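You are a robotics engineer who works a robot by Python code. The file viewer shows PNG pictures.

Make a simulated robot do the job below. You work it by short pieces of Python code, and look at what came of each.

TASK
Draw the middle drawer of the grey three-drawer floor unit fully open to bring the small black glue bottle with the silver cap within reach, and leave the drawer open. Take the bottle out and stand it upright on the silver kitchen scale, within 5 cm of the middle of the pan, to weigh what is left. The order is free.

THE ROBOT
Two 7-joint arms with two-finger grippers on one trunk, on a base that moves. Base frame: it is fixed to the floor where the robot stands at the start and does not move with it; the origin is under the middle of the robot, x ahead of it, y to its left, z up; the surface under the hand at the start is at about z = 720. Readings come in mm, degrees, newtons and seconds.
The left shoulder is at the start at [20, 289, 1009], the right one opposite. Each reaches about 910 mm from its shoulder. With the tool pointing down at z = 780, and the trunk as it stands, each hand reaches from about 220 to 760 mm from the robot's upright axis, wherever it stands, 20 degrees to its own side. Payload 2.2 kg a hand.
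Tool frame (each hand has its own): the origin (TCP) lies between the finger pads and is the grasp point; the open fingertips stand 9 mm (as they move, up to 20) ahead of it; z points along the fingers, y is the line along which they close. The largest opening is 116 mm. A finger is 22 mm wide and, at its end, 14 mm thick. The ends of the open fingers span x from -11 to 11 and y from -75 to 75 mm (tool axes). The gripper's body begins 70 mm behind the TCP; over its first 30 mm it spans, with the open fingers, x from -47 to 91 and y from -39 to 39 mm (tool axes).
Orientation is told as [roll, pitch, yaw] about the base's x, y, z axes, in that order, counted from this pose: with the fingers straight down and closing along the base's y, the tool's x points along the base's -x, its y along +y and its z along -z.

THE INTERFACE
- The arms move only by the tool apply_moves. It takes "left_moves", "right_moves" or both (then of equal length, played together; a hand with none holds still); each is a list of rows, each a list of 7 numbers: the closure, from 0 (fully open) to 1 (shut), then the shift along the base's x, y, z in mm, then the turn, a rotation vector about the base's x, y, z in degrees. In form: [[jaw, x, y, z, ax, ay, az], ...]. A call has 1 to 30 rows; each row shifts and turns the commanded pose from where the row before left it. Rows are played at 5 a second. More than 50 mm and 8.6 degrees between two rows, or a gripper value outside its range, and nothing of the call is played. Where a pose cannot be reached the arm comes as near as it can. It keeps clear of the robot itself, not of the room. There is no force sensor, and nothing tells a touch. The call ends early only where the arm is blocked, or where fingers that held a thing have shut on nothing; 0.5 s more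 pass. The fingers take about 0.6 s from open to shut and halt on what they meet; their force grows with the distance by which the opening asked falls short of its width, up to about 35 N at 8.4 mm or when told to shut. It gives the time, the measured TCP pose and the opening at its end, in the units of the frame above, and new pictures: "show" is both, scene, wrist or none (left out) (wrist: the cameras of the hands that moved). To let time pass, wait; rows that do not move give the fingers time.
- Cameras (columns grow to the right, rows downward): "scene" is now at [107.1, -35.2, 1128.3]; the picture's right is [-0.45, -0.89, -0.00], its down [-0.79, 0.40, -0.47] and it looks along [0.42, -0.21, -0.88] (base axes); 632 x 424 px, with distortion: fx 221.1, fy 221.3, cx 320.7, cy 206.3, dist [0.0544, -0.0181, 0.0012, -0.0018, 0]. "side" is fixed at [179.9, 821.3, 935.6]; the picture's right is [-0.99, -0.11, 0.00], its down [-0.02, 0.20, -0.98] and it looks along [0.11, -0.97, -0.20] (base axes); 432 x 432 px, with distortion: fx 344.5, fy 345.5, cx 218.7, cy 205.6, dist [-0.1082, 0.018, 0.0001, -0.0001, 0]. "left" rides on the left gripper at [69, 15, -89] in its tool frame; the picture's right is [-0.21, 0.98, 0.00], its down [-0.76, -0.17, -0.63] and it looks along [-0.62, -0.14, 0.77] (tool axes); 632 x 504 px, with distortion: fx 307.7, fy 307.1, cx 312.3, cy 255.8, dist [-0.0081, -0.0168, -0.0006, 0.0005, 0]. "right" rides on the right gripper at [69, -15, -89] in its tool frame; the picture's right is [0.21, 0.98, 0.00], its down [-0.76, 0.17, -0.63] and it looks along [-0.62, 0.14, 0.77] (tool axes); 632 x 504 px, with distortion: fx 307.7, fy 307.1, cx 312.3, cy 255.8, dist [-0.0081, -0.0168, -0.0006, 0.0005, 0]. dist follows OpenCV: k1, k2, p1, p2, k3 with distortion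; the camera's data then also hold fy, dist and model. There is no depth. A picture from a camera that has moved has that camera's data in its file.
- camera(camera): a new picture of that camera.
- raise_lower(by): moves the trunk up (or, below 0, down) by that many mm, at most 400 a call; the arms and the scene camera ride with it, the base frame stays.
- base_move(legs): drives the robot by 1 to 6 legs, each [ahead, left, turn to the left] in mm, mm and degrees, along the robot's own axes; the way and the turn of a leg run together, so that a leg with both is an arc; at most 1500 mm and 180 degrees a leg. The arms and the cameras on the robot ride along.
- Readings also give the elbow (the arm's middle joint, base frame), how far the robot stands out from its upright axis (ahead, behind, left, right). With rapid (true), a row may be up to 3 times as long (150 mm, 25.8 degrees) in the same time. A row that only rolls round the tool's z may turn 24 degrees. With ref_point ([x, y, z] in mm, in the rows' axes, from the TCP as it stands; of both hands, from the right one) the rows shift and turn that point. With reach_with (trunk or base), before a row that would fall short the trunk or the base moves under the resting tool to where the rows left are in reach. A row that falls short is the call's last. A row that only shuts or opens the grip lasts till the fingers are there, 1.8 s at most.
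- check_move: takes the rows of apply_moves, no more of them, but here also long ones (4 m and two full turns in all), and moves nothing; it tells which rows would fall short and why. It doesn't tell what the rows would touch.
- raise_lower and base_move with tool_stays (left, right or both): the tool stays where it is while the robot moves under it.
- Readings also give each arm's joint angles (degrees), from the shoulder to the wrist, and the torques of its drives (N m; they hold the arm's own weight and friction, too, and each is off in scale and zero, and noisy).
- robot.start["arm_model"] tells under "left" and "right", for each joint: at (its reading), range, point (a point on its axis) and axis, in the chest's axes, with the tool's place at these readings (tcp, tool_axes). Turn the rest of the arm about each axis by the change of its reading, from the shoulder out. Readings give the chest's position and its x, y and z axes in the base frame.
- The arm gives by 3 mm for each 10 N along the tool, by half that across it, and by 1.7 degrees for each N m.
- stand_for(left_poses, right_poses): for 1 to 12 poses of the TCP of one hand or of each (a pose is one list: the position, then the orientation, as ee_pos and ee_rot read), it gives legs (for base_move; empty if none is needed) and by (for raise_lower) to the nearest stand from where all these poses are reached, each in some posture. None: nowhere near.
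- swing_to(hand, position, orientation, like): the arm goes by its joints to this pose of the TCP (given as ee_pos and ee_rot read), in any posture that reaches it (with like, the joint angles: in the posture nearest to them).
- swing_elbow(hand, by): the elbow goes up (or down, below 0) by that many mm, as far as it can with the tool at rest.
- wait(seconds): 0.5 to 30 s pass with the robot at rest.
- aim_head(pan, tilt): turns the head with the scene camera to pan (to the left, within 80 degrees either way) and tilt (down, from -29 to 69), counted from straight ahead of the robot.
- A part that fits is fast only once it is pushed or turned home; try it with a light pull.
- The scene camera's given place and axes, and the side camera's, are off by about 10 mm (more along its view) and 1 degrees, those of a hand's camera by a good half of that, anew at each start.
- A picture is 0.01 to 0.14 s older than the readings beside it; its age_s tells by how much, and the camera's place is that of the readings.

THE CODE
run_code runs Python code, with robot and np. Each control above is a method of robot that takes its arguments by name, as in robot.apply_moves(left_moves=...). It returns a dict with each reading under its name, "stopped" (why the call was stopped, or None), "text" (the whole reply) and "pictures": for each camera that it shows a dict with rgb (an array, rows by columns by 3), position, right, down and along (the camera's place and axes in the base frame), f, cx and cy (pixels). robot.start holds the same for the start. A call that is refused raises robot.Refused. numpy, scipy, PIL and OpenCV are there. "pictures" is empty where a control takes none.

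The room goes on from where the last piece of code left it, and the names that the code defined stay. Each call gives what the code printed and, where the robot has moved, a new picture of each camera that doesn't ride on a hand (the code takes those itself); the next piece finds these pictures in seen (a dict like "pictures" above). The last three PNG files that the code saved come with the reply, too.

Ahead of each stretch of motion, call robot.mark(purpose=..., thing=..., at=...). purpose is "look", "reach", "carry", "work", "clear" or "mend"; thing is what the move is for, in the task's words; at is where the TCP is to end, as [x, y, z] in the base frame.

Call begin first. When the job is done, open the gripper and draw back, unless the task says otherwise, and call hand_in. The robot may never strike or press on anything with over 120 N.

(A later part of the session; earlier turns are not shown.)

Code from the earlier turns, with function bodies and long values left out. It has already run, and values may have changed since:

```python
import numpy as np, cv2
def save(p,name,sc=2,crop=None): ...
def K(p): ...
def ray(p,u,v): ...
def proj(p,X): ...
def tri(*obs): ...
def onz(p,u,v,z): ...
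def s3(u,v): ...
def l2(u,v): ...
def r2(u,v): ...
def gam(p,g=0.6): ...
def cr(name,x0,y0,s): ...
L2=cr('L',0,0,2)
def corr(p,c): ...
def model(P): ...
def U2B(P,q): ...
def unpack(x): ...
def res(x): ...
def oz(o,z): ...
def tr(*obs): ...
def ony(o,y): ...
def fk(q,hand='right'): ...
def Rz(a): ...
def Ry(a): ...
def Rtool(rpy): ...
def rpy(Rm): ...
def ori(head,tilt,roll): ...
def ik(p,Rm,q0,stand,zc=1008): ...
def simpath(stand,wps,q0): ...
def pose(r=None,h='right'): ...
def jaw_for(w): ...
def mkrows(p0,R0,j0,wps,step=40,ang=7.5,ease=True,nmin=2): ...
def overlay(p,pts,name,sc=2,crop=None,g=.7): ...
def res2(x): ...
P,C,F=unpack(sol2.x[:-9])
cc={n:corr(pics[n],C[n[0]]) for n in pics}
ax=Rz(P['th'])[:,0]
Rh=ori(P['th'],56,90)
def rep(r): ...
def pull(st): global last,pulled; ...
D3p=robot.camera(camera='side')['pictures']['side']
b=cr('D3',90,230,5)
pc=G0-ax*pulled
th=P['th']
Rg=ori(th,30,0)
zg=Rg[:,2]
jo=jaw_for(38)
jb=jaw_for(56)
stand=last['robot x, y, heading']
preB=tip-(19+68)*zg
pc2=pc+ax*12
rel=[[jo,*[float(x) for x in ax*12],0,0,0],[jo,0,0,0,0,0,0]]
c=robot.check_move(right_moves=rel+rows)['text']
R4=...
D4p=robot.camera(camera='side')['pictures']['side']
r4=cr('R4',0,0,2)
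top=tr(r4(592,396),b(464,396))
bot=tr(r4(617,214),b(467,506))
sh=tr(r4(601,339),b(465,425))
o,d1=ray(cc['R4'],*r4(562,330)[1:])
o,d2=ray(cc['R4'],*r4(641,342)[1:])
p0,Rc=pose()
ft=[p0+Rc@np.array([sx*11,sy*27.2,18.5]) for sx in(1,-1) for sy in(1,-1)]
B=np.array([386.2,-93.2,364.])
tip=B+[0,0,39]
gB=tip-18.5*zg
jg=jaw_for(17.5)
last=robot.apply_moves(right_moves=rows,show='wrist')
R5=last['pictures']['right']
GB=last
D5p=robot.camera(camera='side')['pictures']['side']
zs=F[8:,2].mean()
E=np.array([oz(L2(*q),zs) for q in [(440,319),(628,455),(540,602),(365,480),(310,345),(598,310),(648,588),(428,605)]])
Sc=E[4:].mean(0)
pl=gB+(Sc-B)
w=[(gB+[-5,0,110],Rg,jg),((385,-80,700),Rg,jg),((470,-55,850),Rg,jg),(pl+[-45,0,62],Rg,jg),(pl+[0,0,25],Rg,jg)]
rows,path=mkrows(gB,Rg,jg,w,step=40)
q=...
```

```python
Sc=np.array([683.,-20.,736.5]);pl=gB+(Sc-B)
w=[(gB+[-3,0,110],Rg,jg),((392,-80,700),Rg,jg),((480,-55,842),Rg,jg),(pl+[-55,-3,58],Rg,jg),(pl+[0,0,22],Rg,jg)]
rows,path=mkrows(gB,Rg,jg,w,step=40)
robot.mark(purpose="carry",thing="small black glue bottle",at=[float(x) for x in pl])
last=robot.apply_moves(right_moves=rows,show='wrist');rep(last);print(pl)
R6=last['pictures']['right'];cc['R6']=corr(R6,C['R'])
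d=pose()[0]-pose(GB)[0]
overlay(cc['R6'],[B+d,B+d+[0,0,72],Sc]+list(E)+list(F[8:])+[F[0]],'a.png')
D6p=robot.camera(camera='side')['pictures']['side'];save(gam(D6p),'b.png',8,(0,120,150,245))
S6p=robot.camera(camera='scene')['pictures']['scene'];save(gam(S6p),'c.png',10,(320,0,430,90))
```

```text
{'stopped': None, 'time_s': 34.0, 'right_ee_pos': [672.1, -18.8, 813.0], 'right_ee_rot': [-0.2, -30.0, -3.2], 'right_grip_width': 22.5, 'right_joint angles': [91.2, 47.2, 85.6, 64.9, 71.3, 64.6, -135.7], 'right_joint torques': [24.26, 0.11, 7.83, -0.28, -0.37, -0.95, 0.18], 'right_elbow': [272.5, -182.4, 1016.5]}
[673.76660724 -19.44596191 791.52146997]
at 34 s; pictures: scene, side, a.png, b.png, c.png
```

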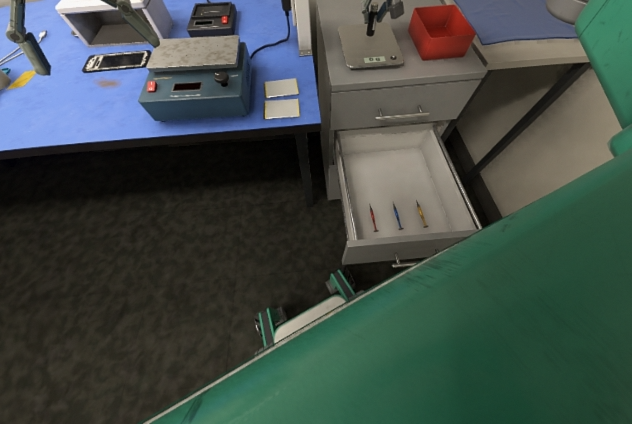

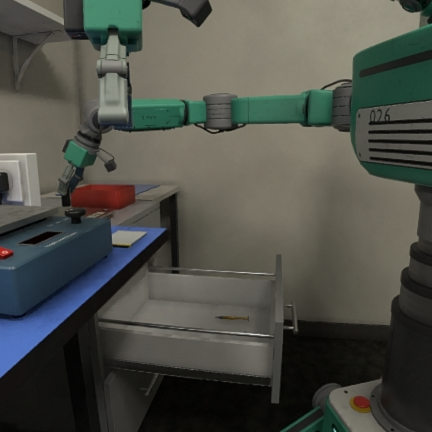

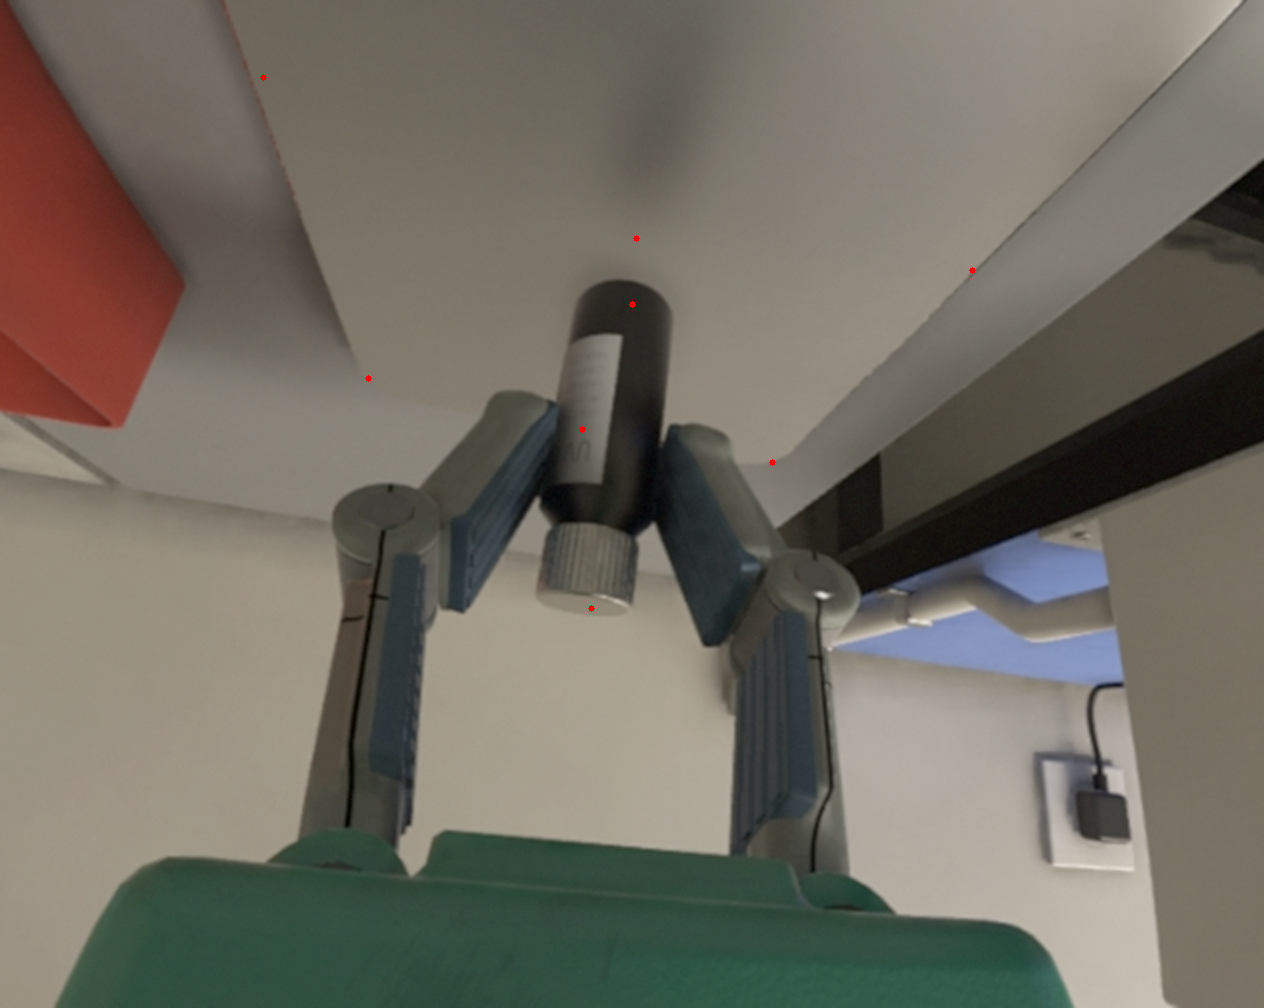

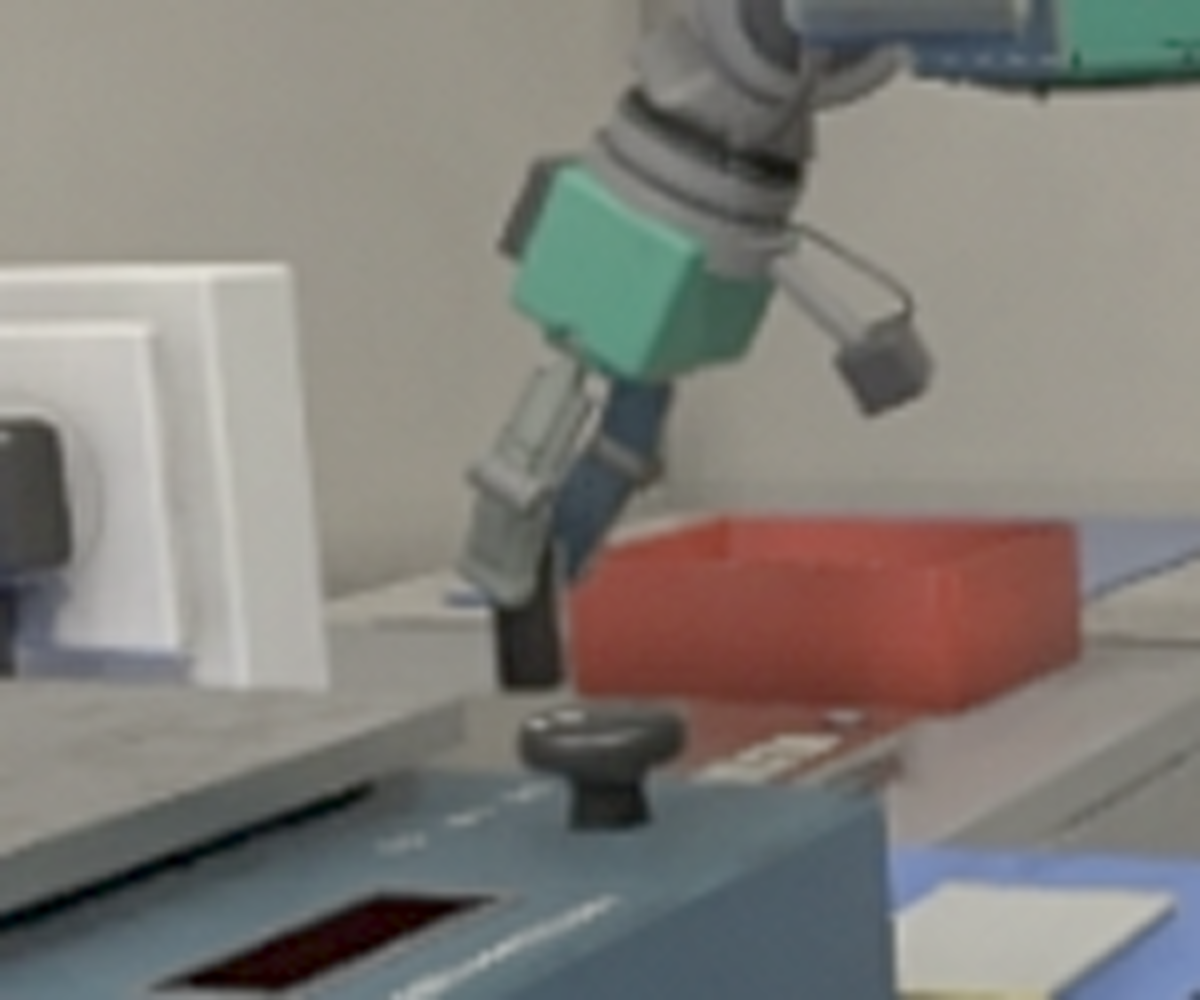

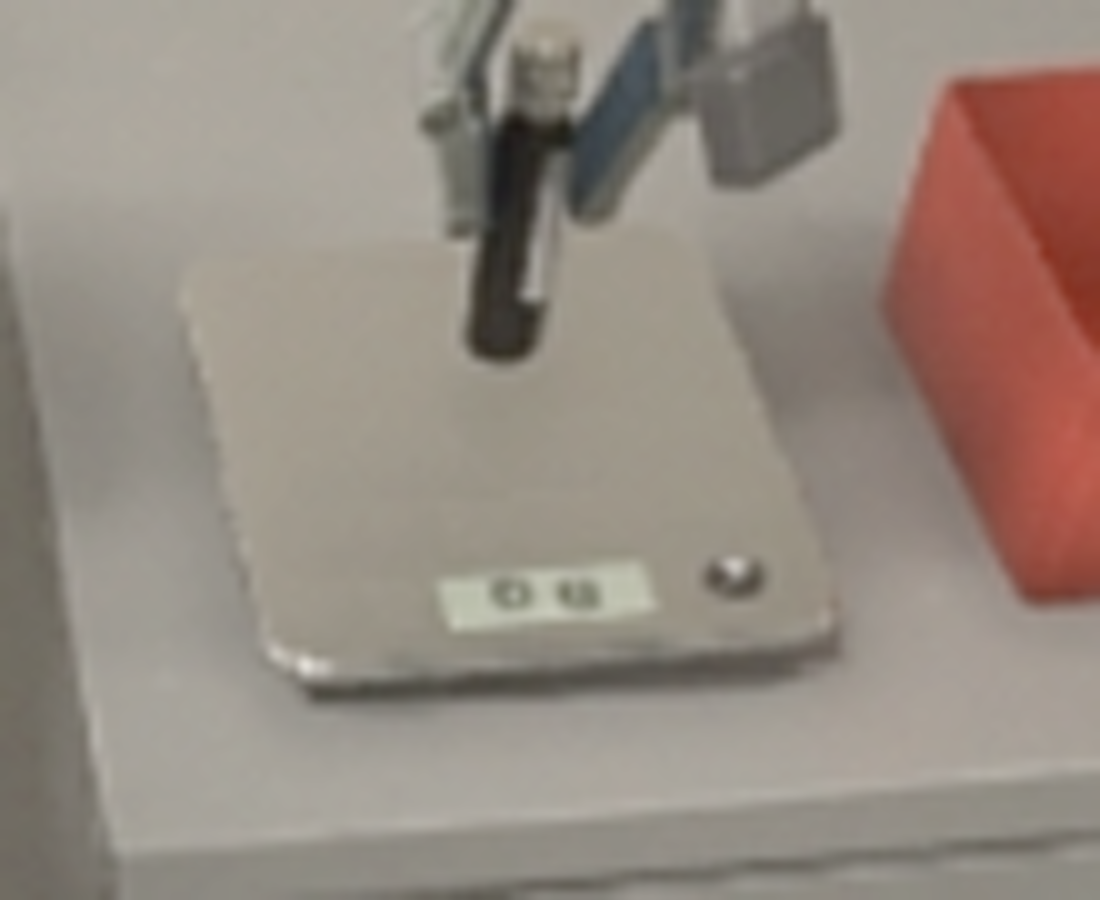

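```python
robot.mark(purpose="carry",thing="small black glue bottle",at=[float(x) for x in pl])
last=robot.apply_moves(right_moves=[[jg,0,0,-s,0,0,0] for s in (6,8,5,3)],show='wrist');rep(last)
save(gam(last['pictures']['right']),'a.png',2)
S7p=robot.camera(camera='scene')['pictures']['scene'];save(gam(S7p),'c.png',10,(320,0,430,90))
```

```text
{'stopped': None, 'time_s': 35.3, 'right_ee_pos': [672.0, -17.6, 791.3], 'right_ee_rot': [-0.3, -30.1, -3.2], 'right_grip_width': 22.5, 'right_joint angles': [88.7, 46.9, 86.5, 64.5, 69.8, 63.0, -135.1], 'right_joint torques': [23.18, 0.46, 7.65, -0.51, -0.15, -0.85, 0.05], 'right_elbow': [274.2, -179.0, 1003.0]}
at 35 s; pictures: scene, side, a.png, c.png
```

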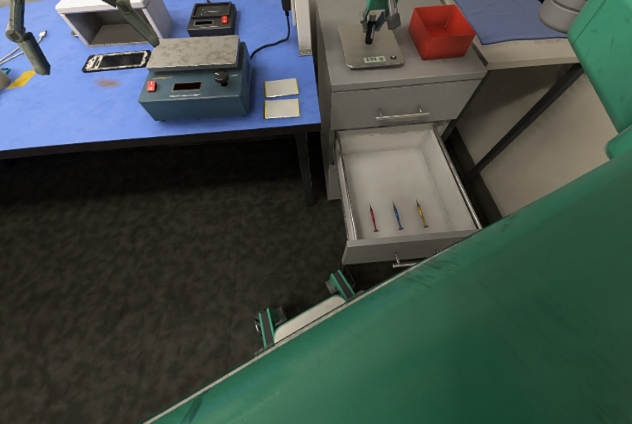

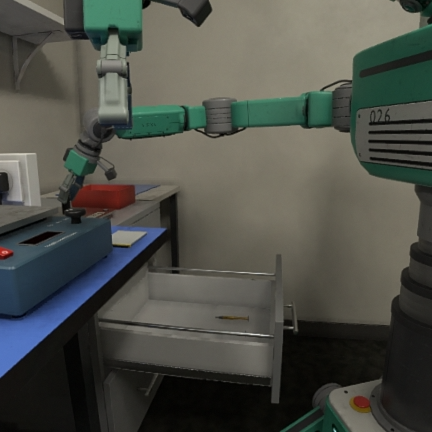

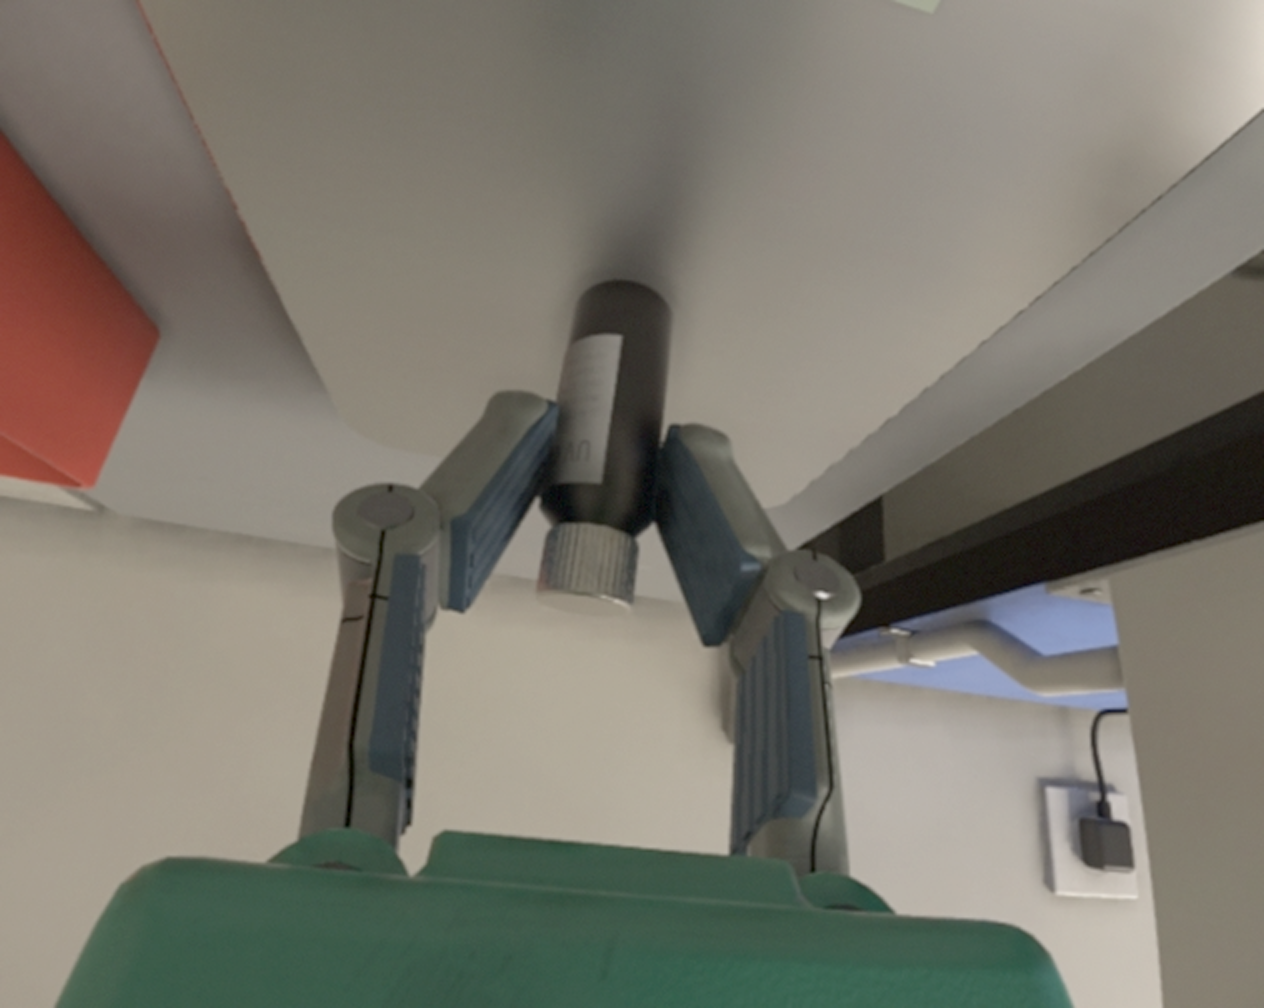

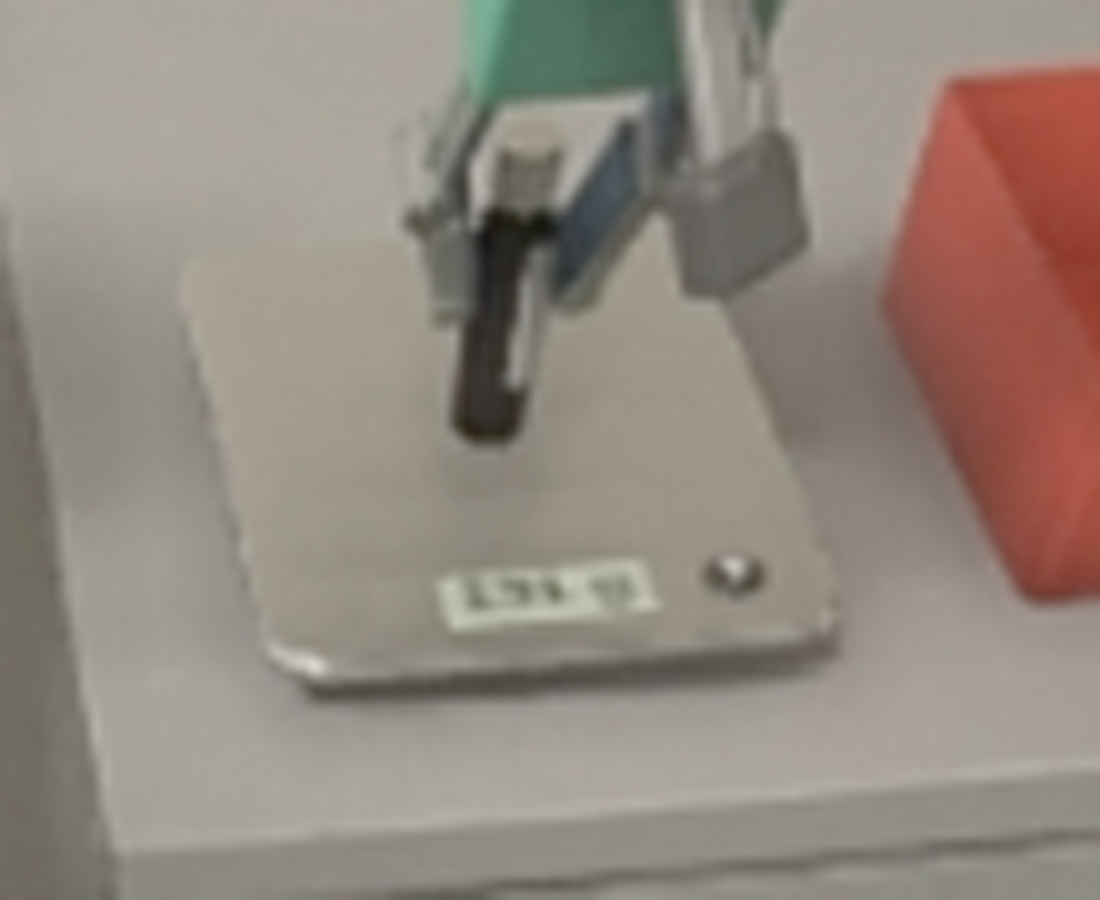

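```python
p0=pose()[0];jr=jaw_for(55)
end=p0+[-130,0,135]
rows,_=mkrows(p0,Rg,jr,[(p0-60*zg,Rg,jaw_for(80)),(end,Rg,0)],step=35)
robot.mark(purpose="clear",thing="small black glue bottle",at=[float(x) for x in end])
last=robot.apply_moves(right_moves=[[jr,0,0,0,0,0,0]]+rows,show='wrist');rep(last)
R8=last['pictures']['right'];cc['R8']=corr(R8,C['R'])
overlay(cc['R8'],[E[4:].mean(0)],'a.png')
S8p=robot.camera(camera='scene')['pictures']['scene'];save(gam(S8p),'b.png',4,(290,0,530,290))
D8p=robot.camera(camera='side')['pictures']['side']
save(np.concatenate([gam(D3p)[240:420,230:320],gam(D8p)[240:420,230:320]],0),'c.png',3)
def edge(p):
    g=np.asarray(p['rgb']).astype(float).mean(2)[385:398,274:286].mean(0);d=np.clip(-np.diff(g),0,None)**2;return 274.5+(d*np.arange(len(d))).sum()/d.sum()
print('drawer front px at stop / now',edge(D3p),edge(D8p))
```

```text
{'stopped': None, 'time_s': 38.8, 'right_ee_pos': [545.2, -19.0, 927.3], 'right_ee_rot': [-0.3, -30.2, -3.2], 'right_grip_width': 114.4, 'right_joint angles': [102.6, 62.1, 89.1, 98.4, 71.4, 83.3, -122.4], 'right_joint torques': [19.57, -3.84, 8.67, -0.86, -0.39, -0.69, 0.14], 'right_elbow': [220.4, -263.8, 1053.2]}
drawer front px at stop / now 279.2855370452938 279.2685165339209
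at 39 s; pictures: scene, side, a.png, b.png, c.png
```

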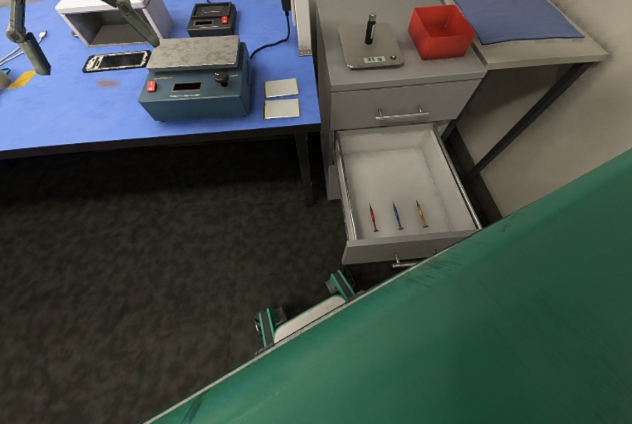

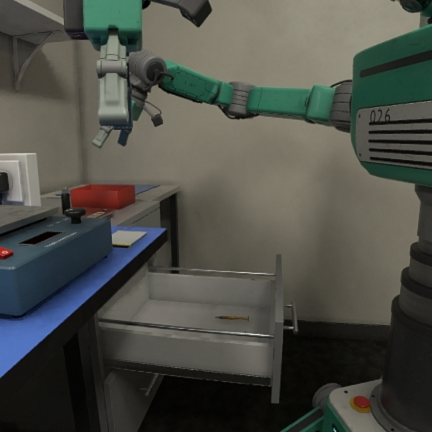

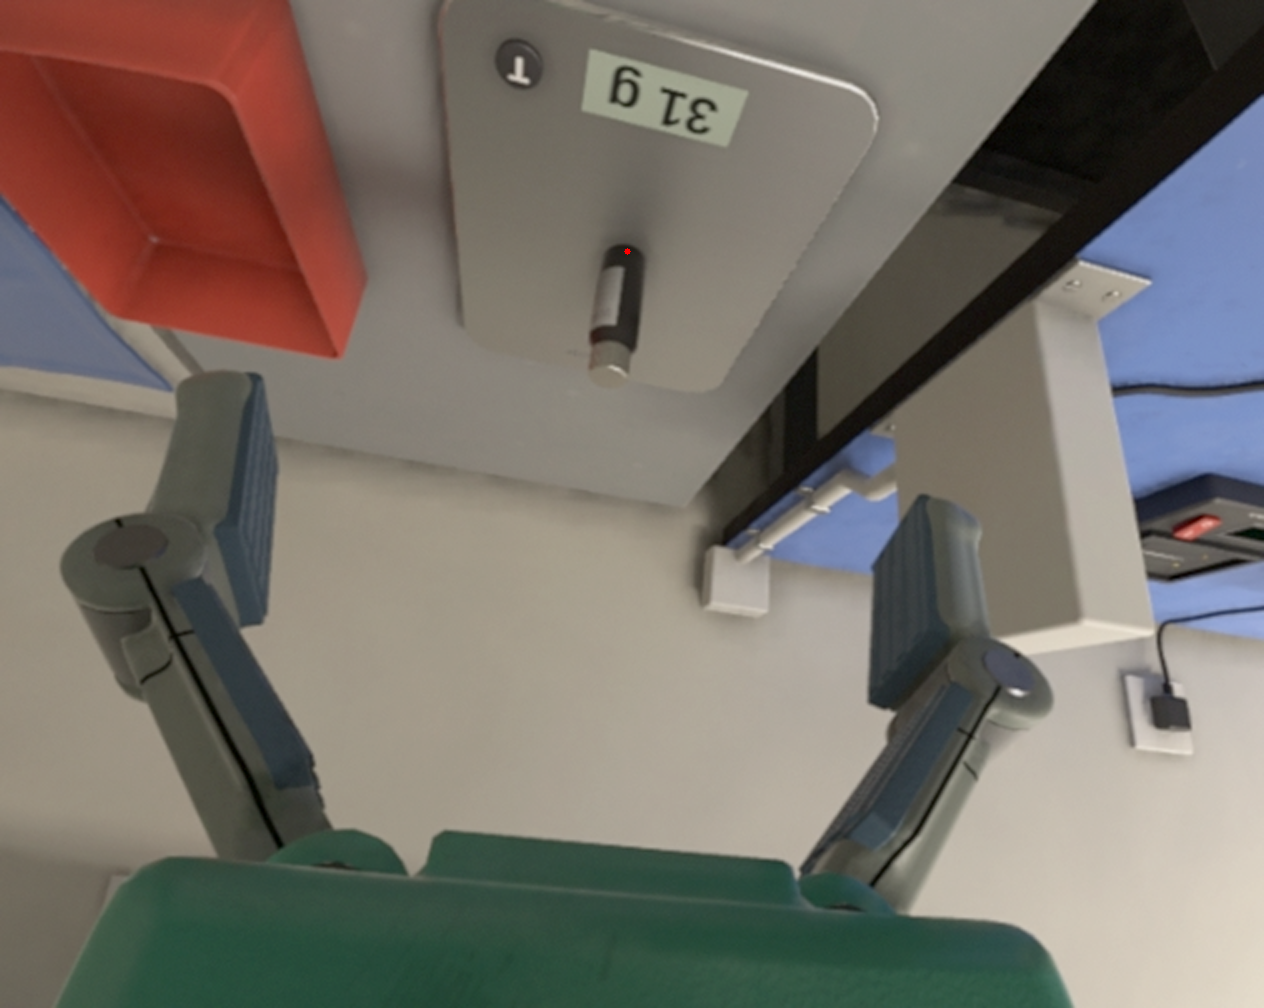

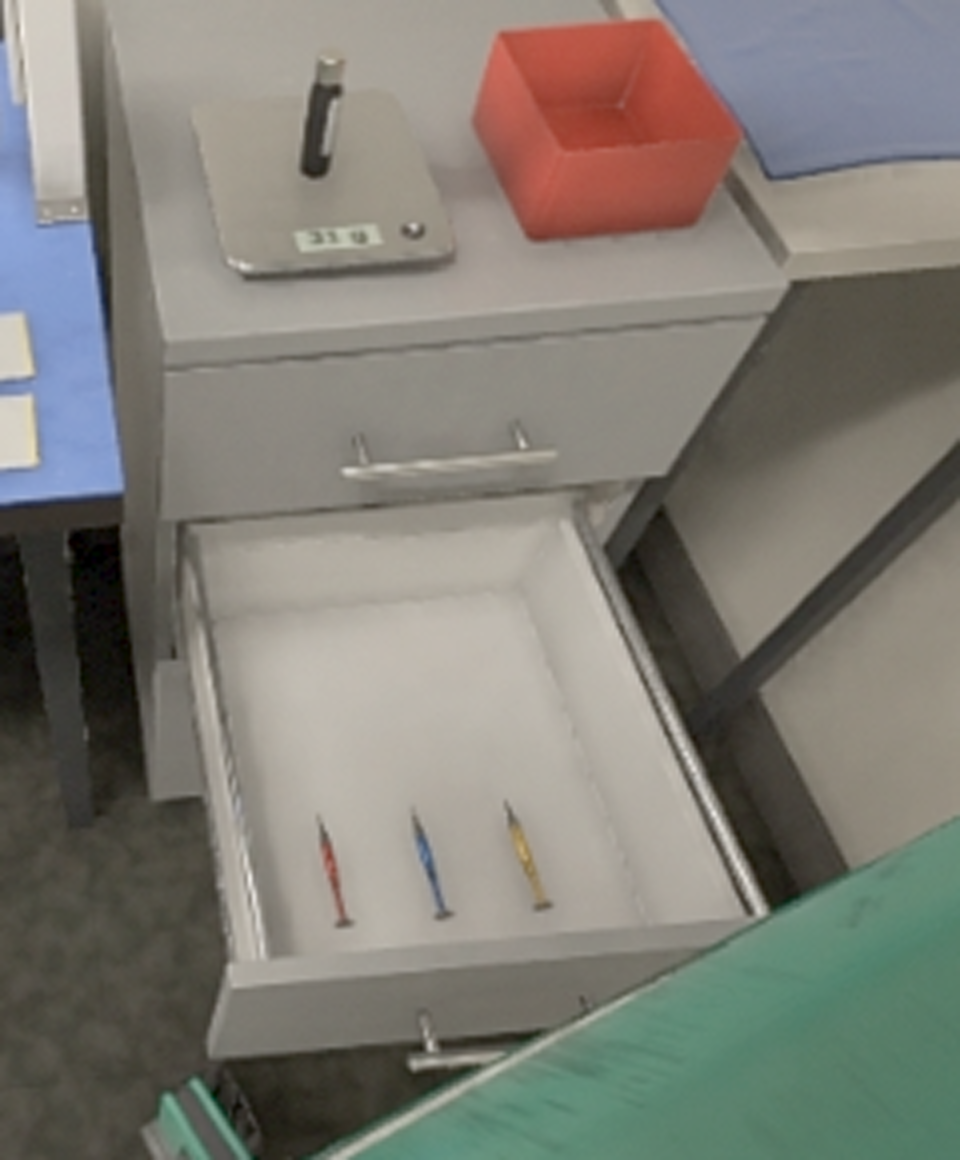

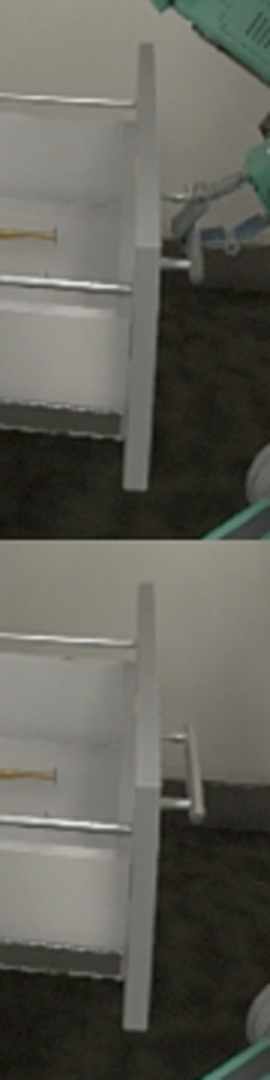

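Request:
hand_in()

```text
Handed in.
```

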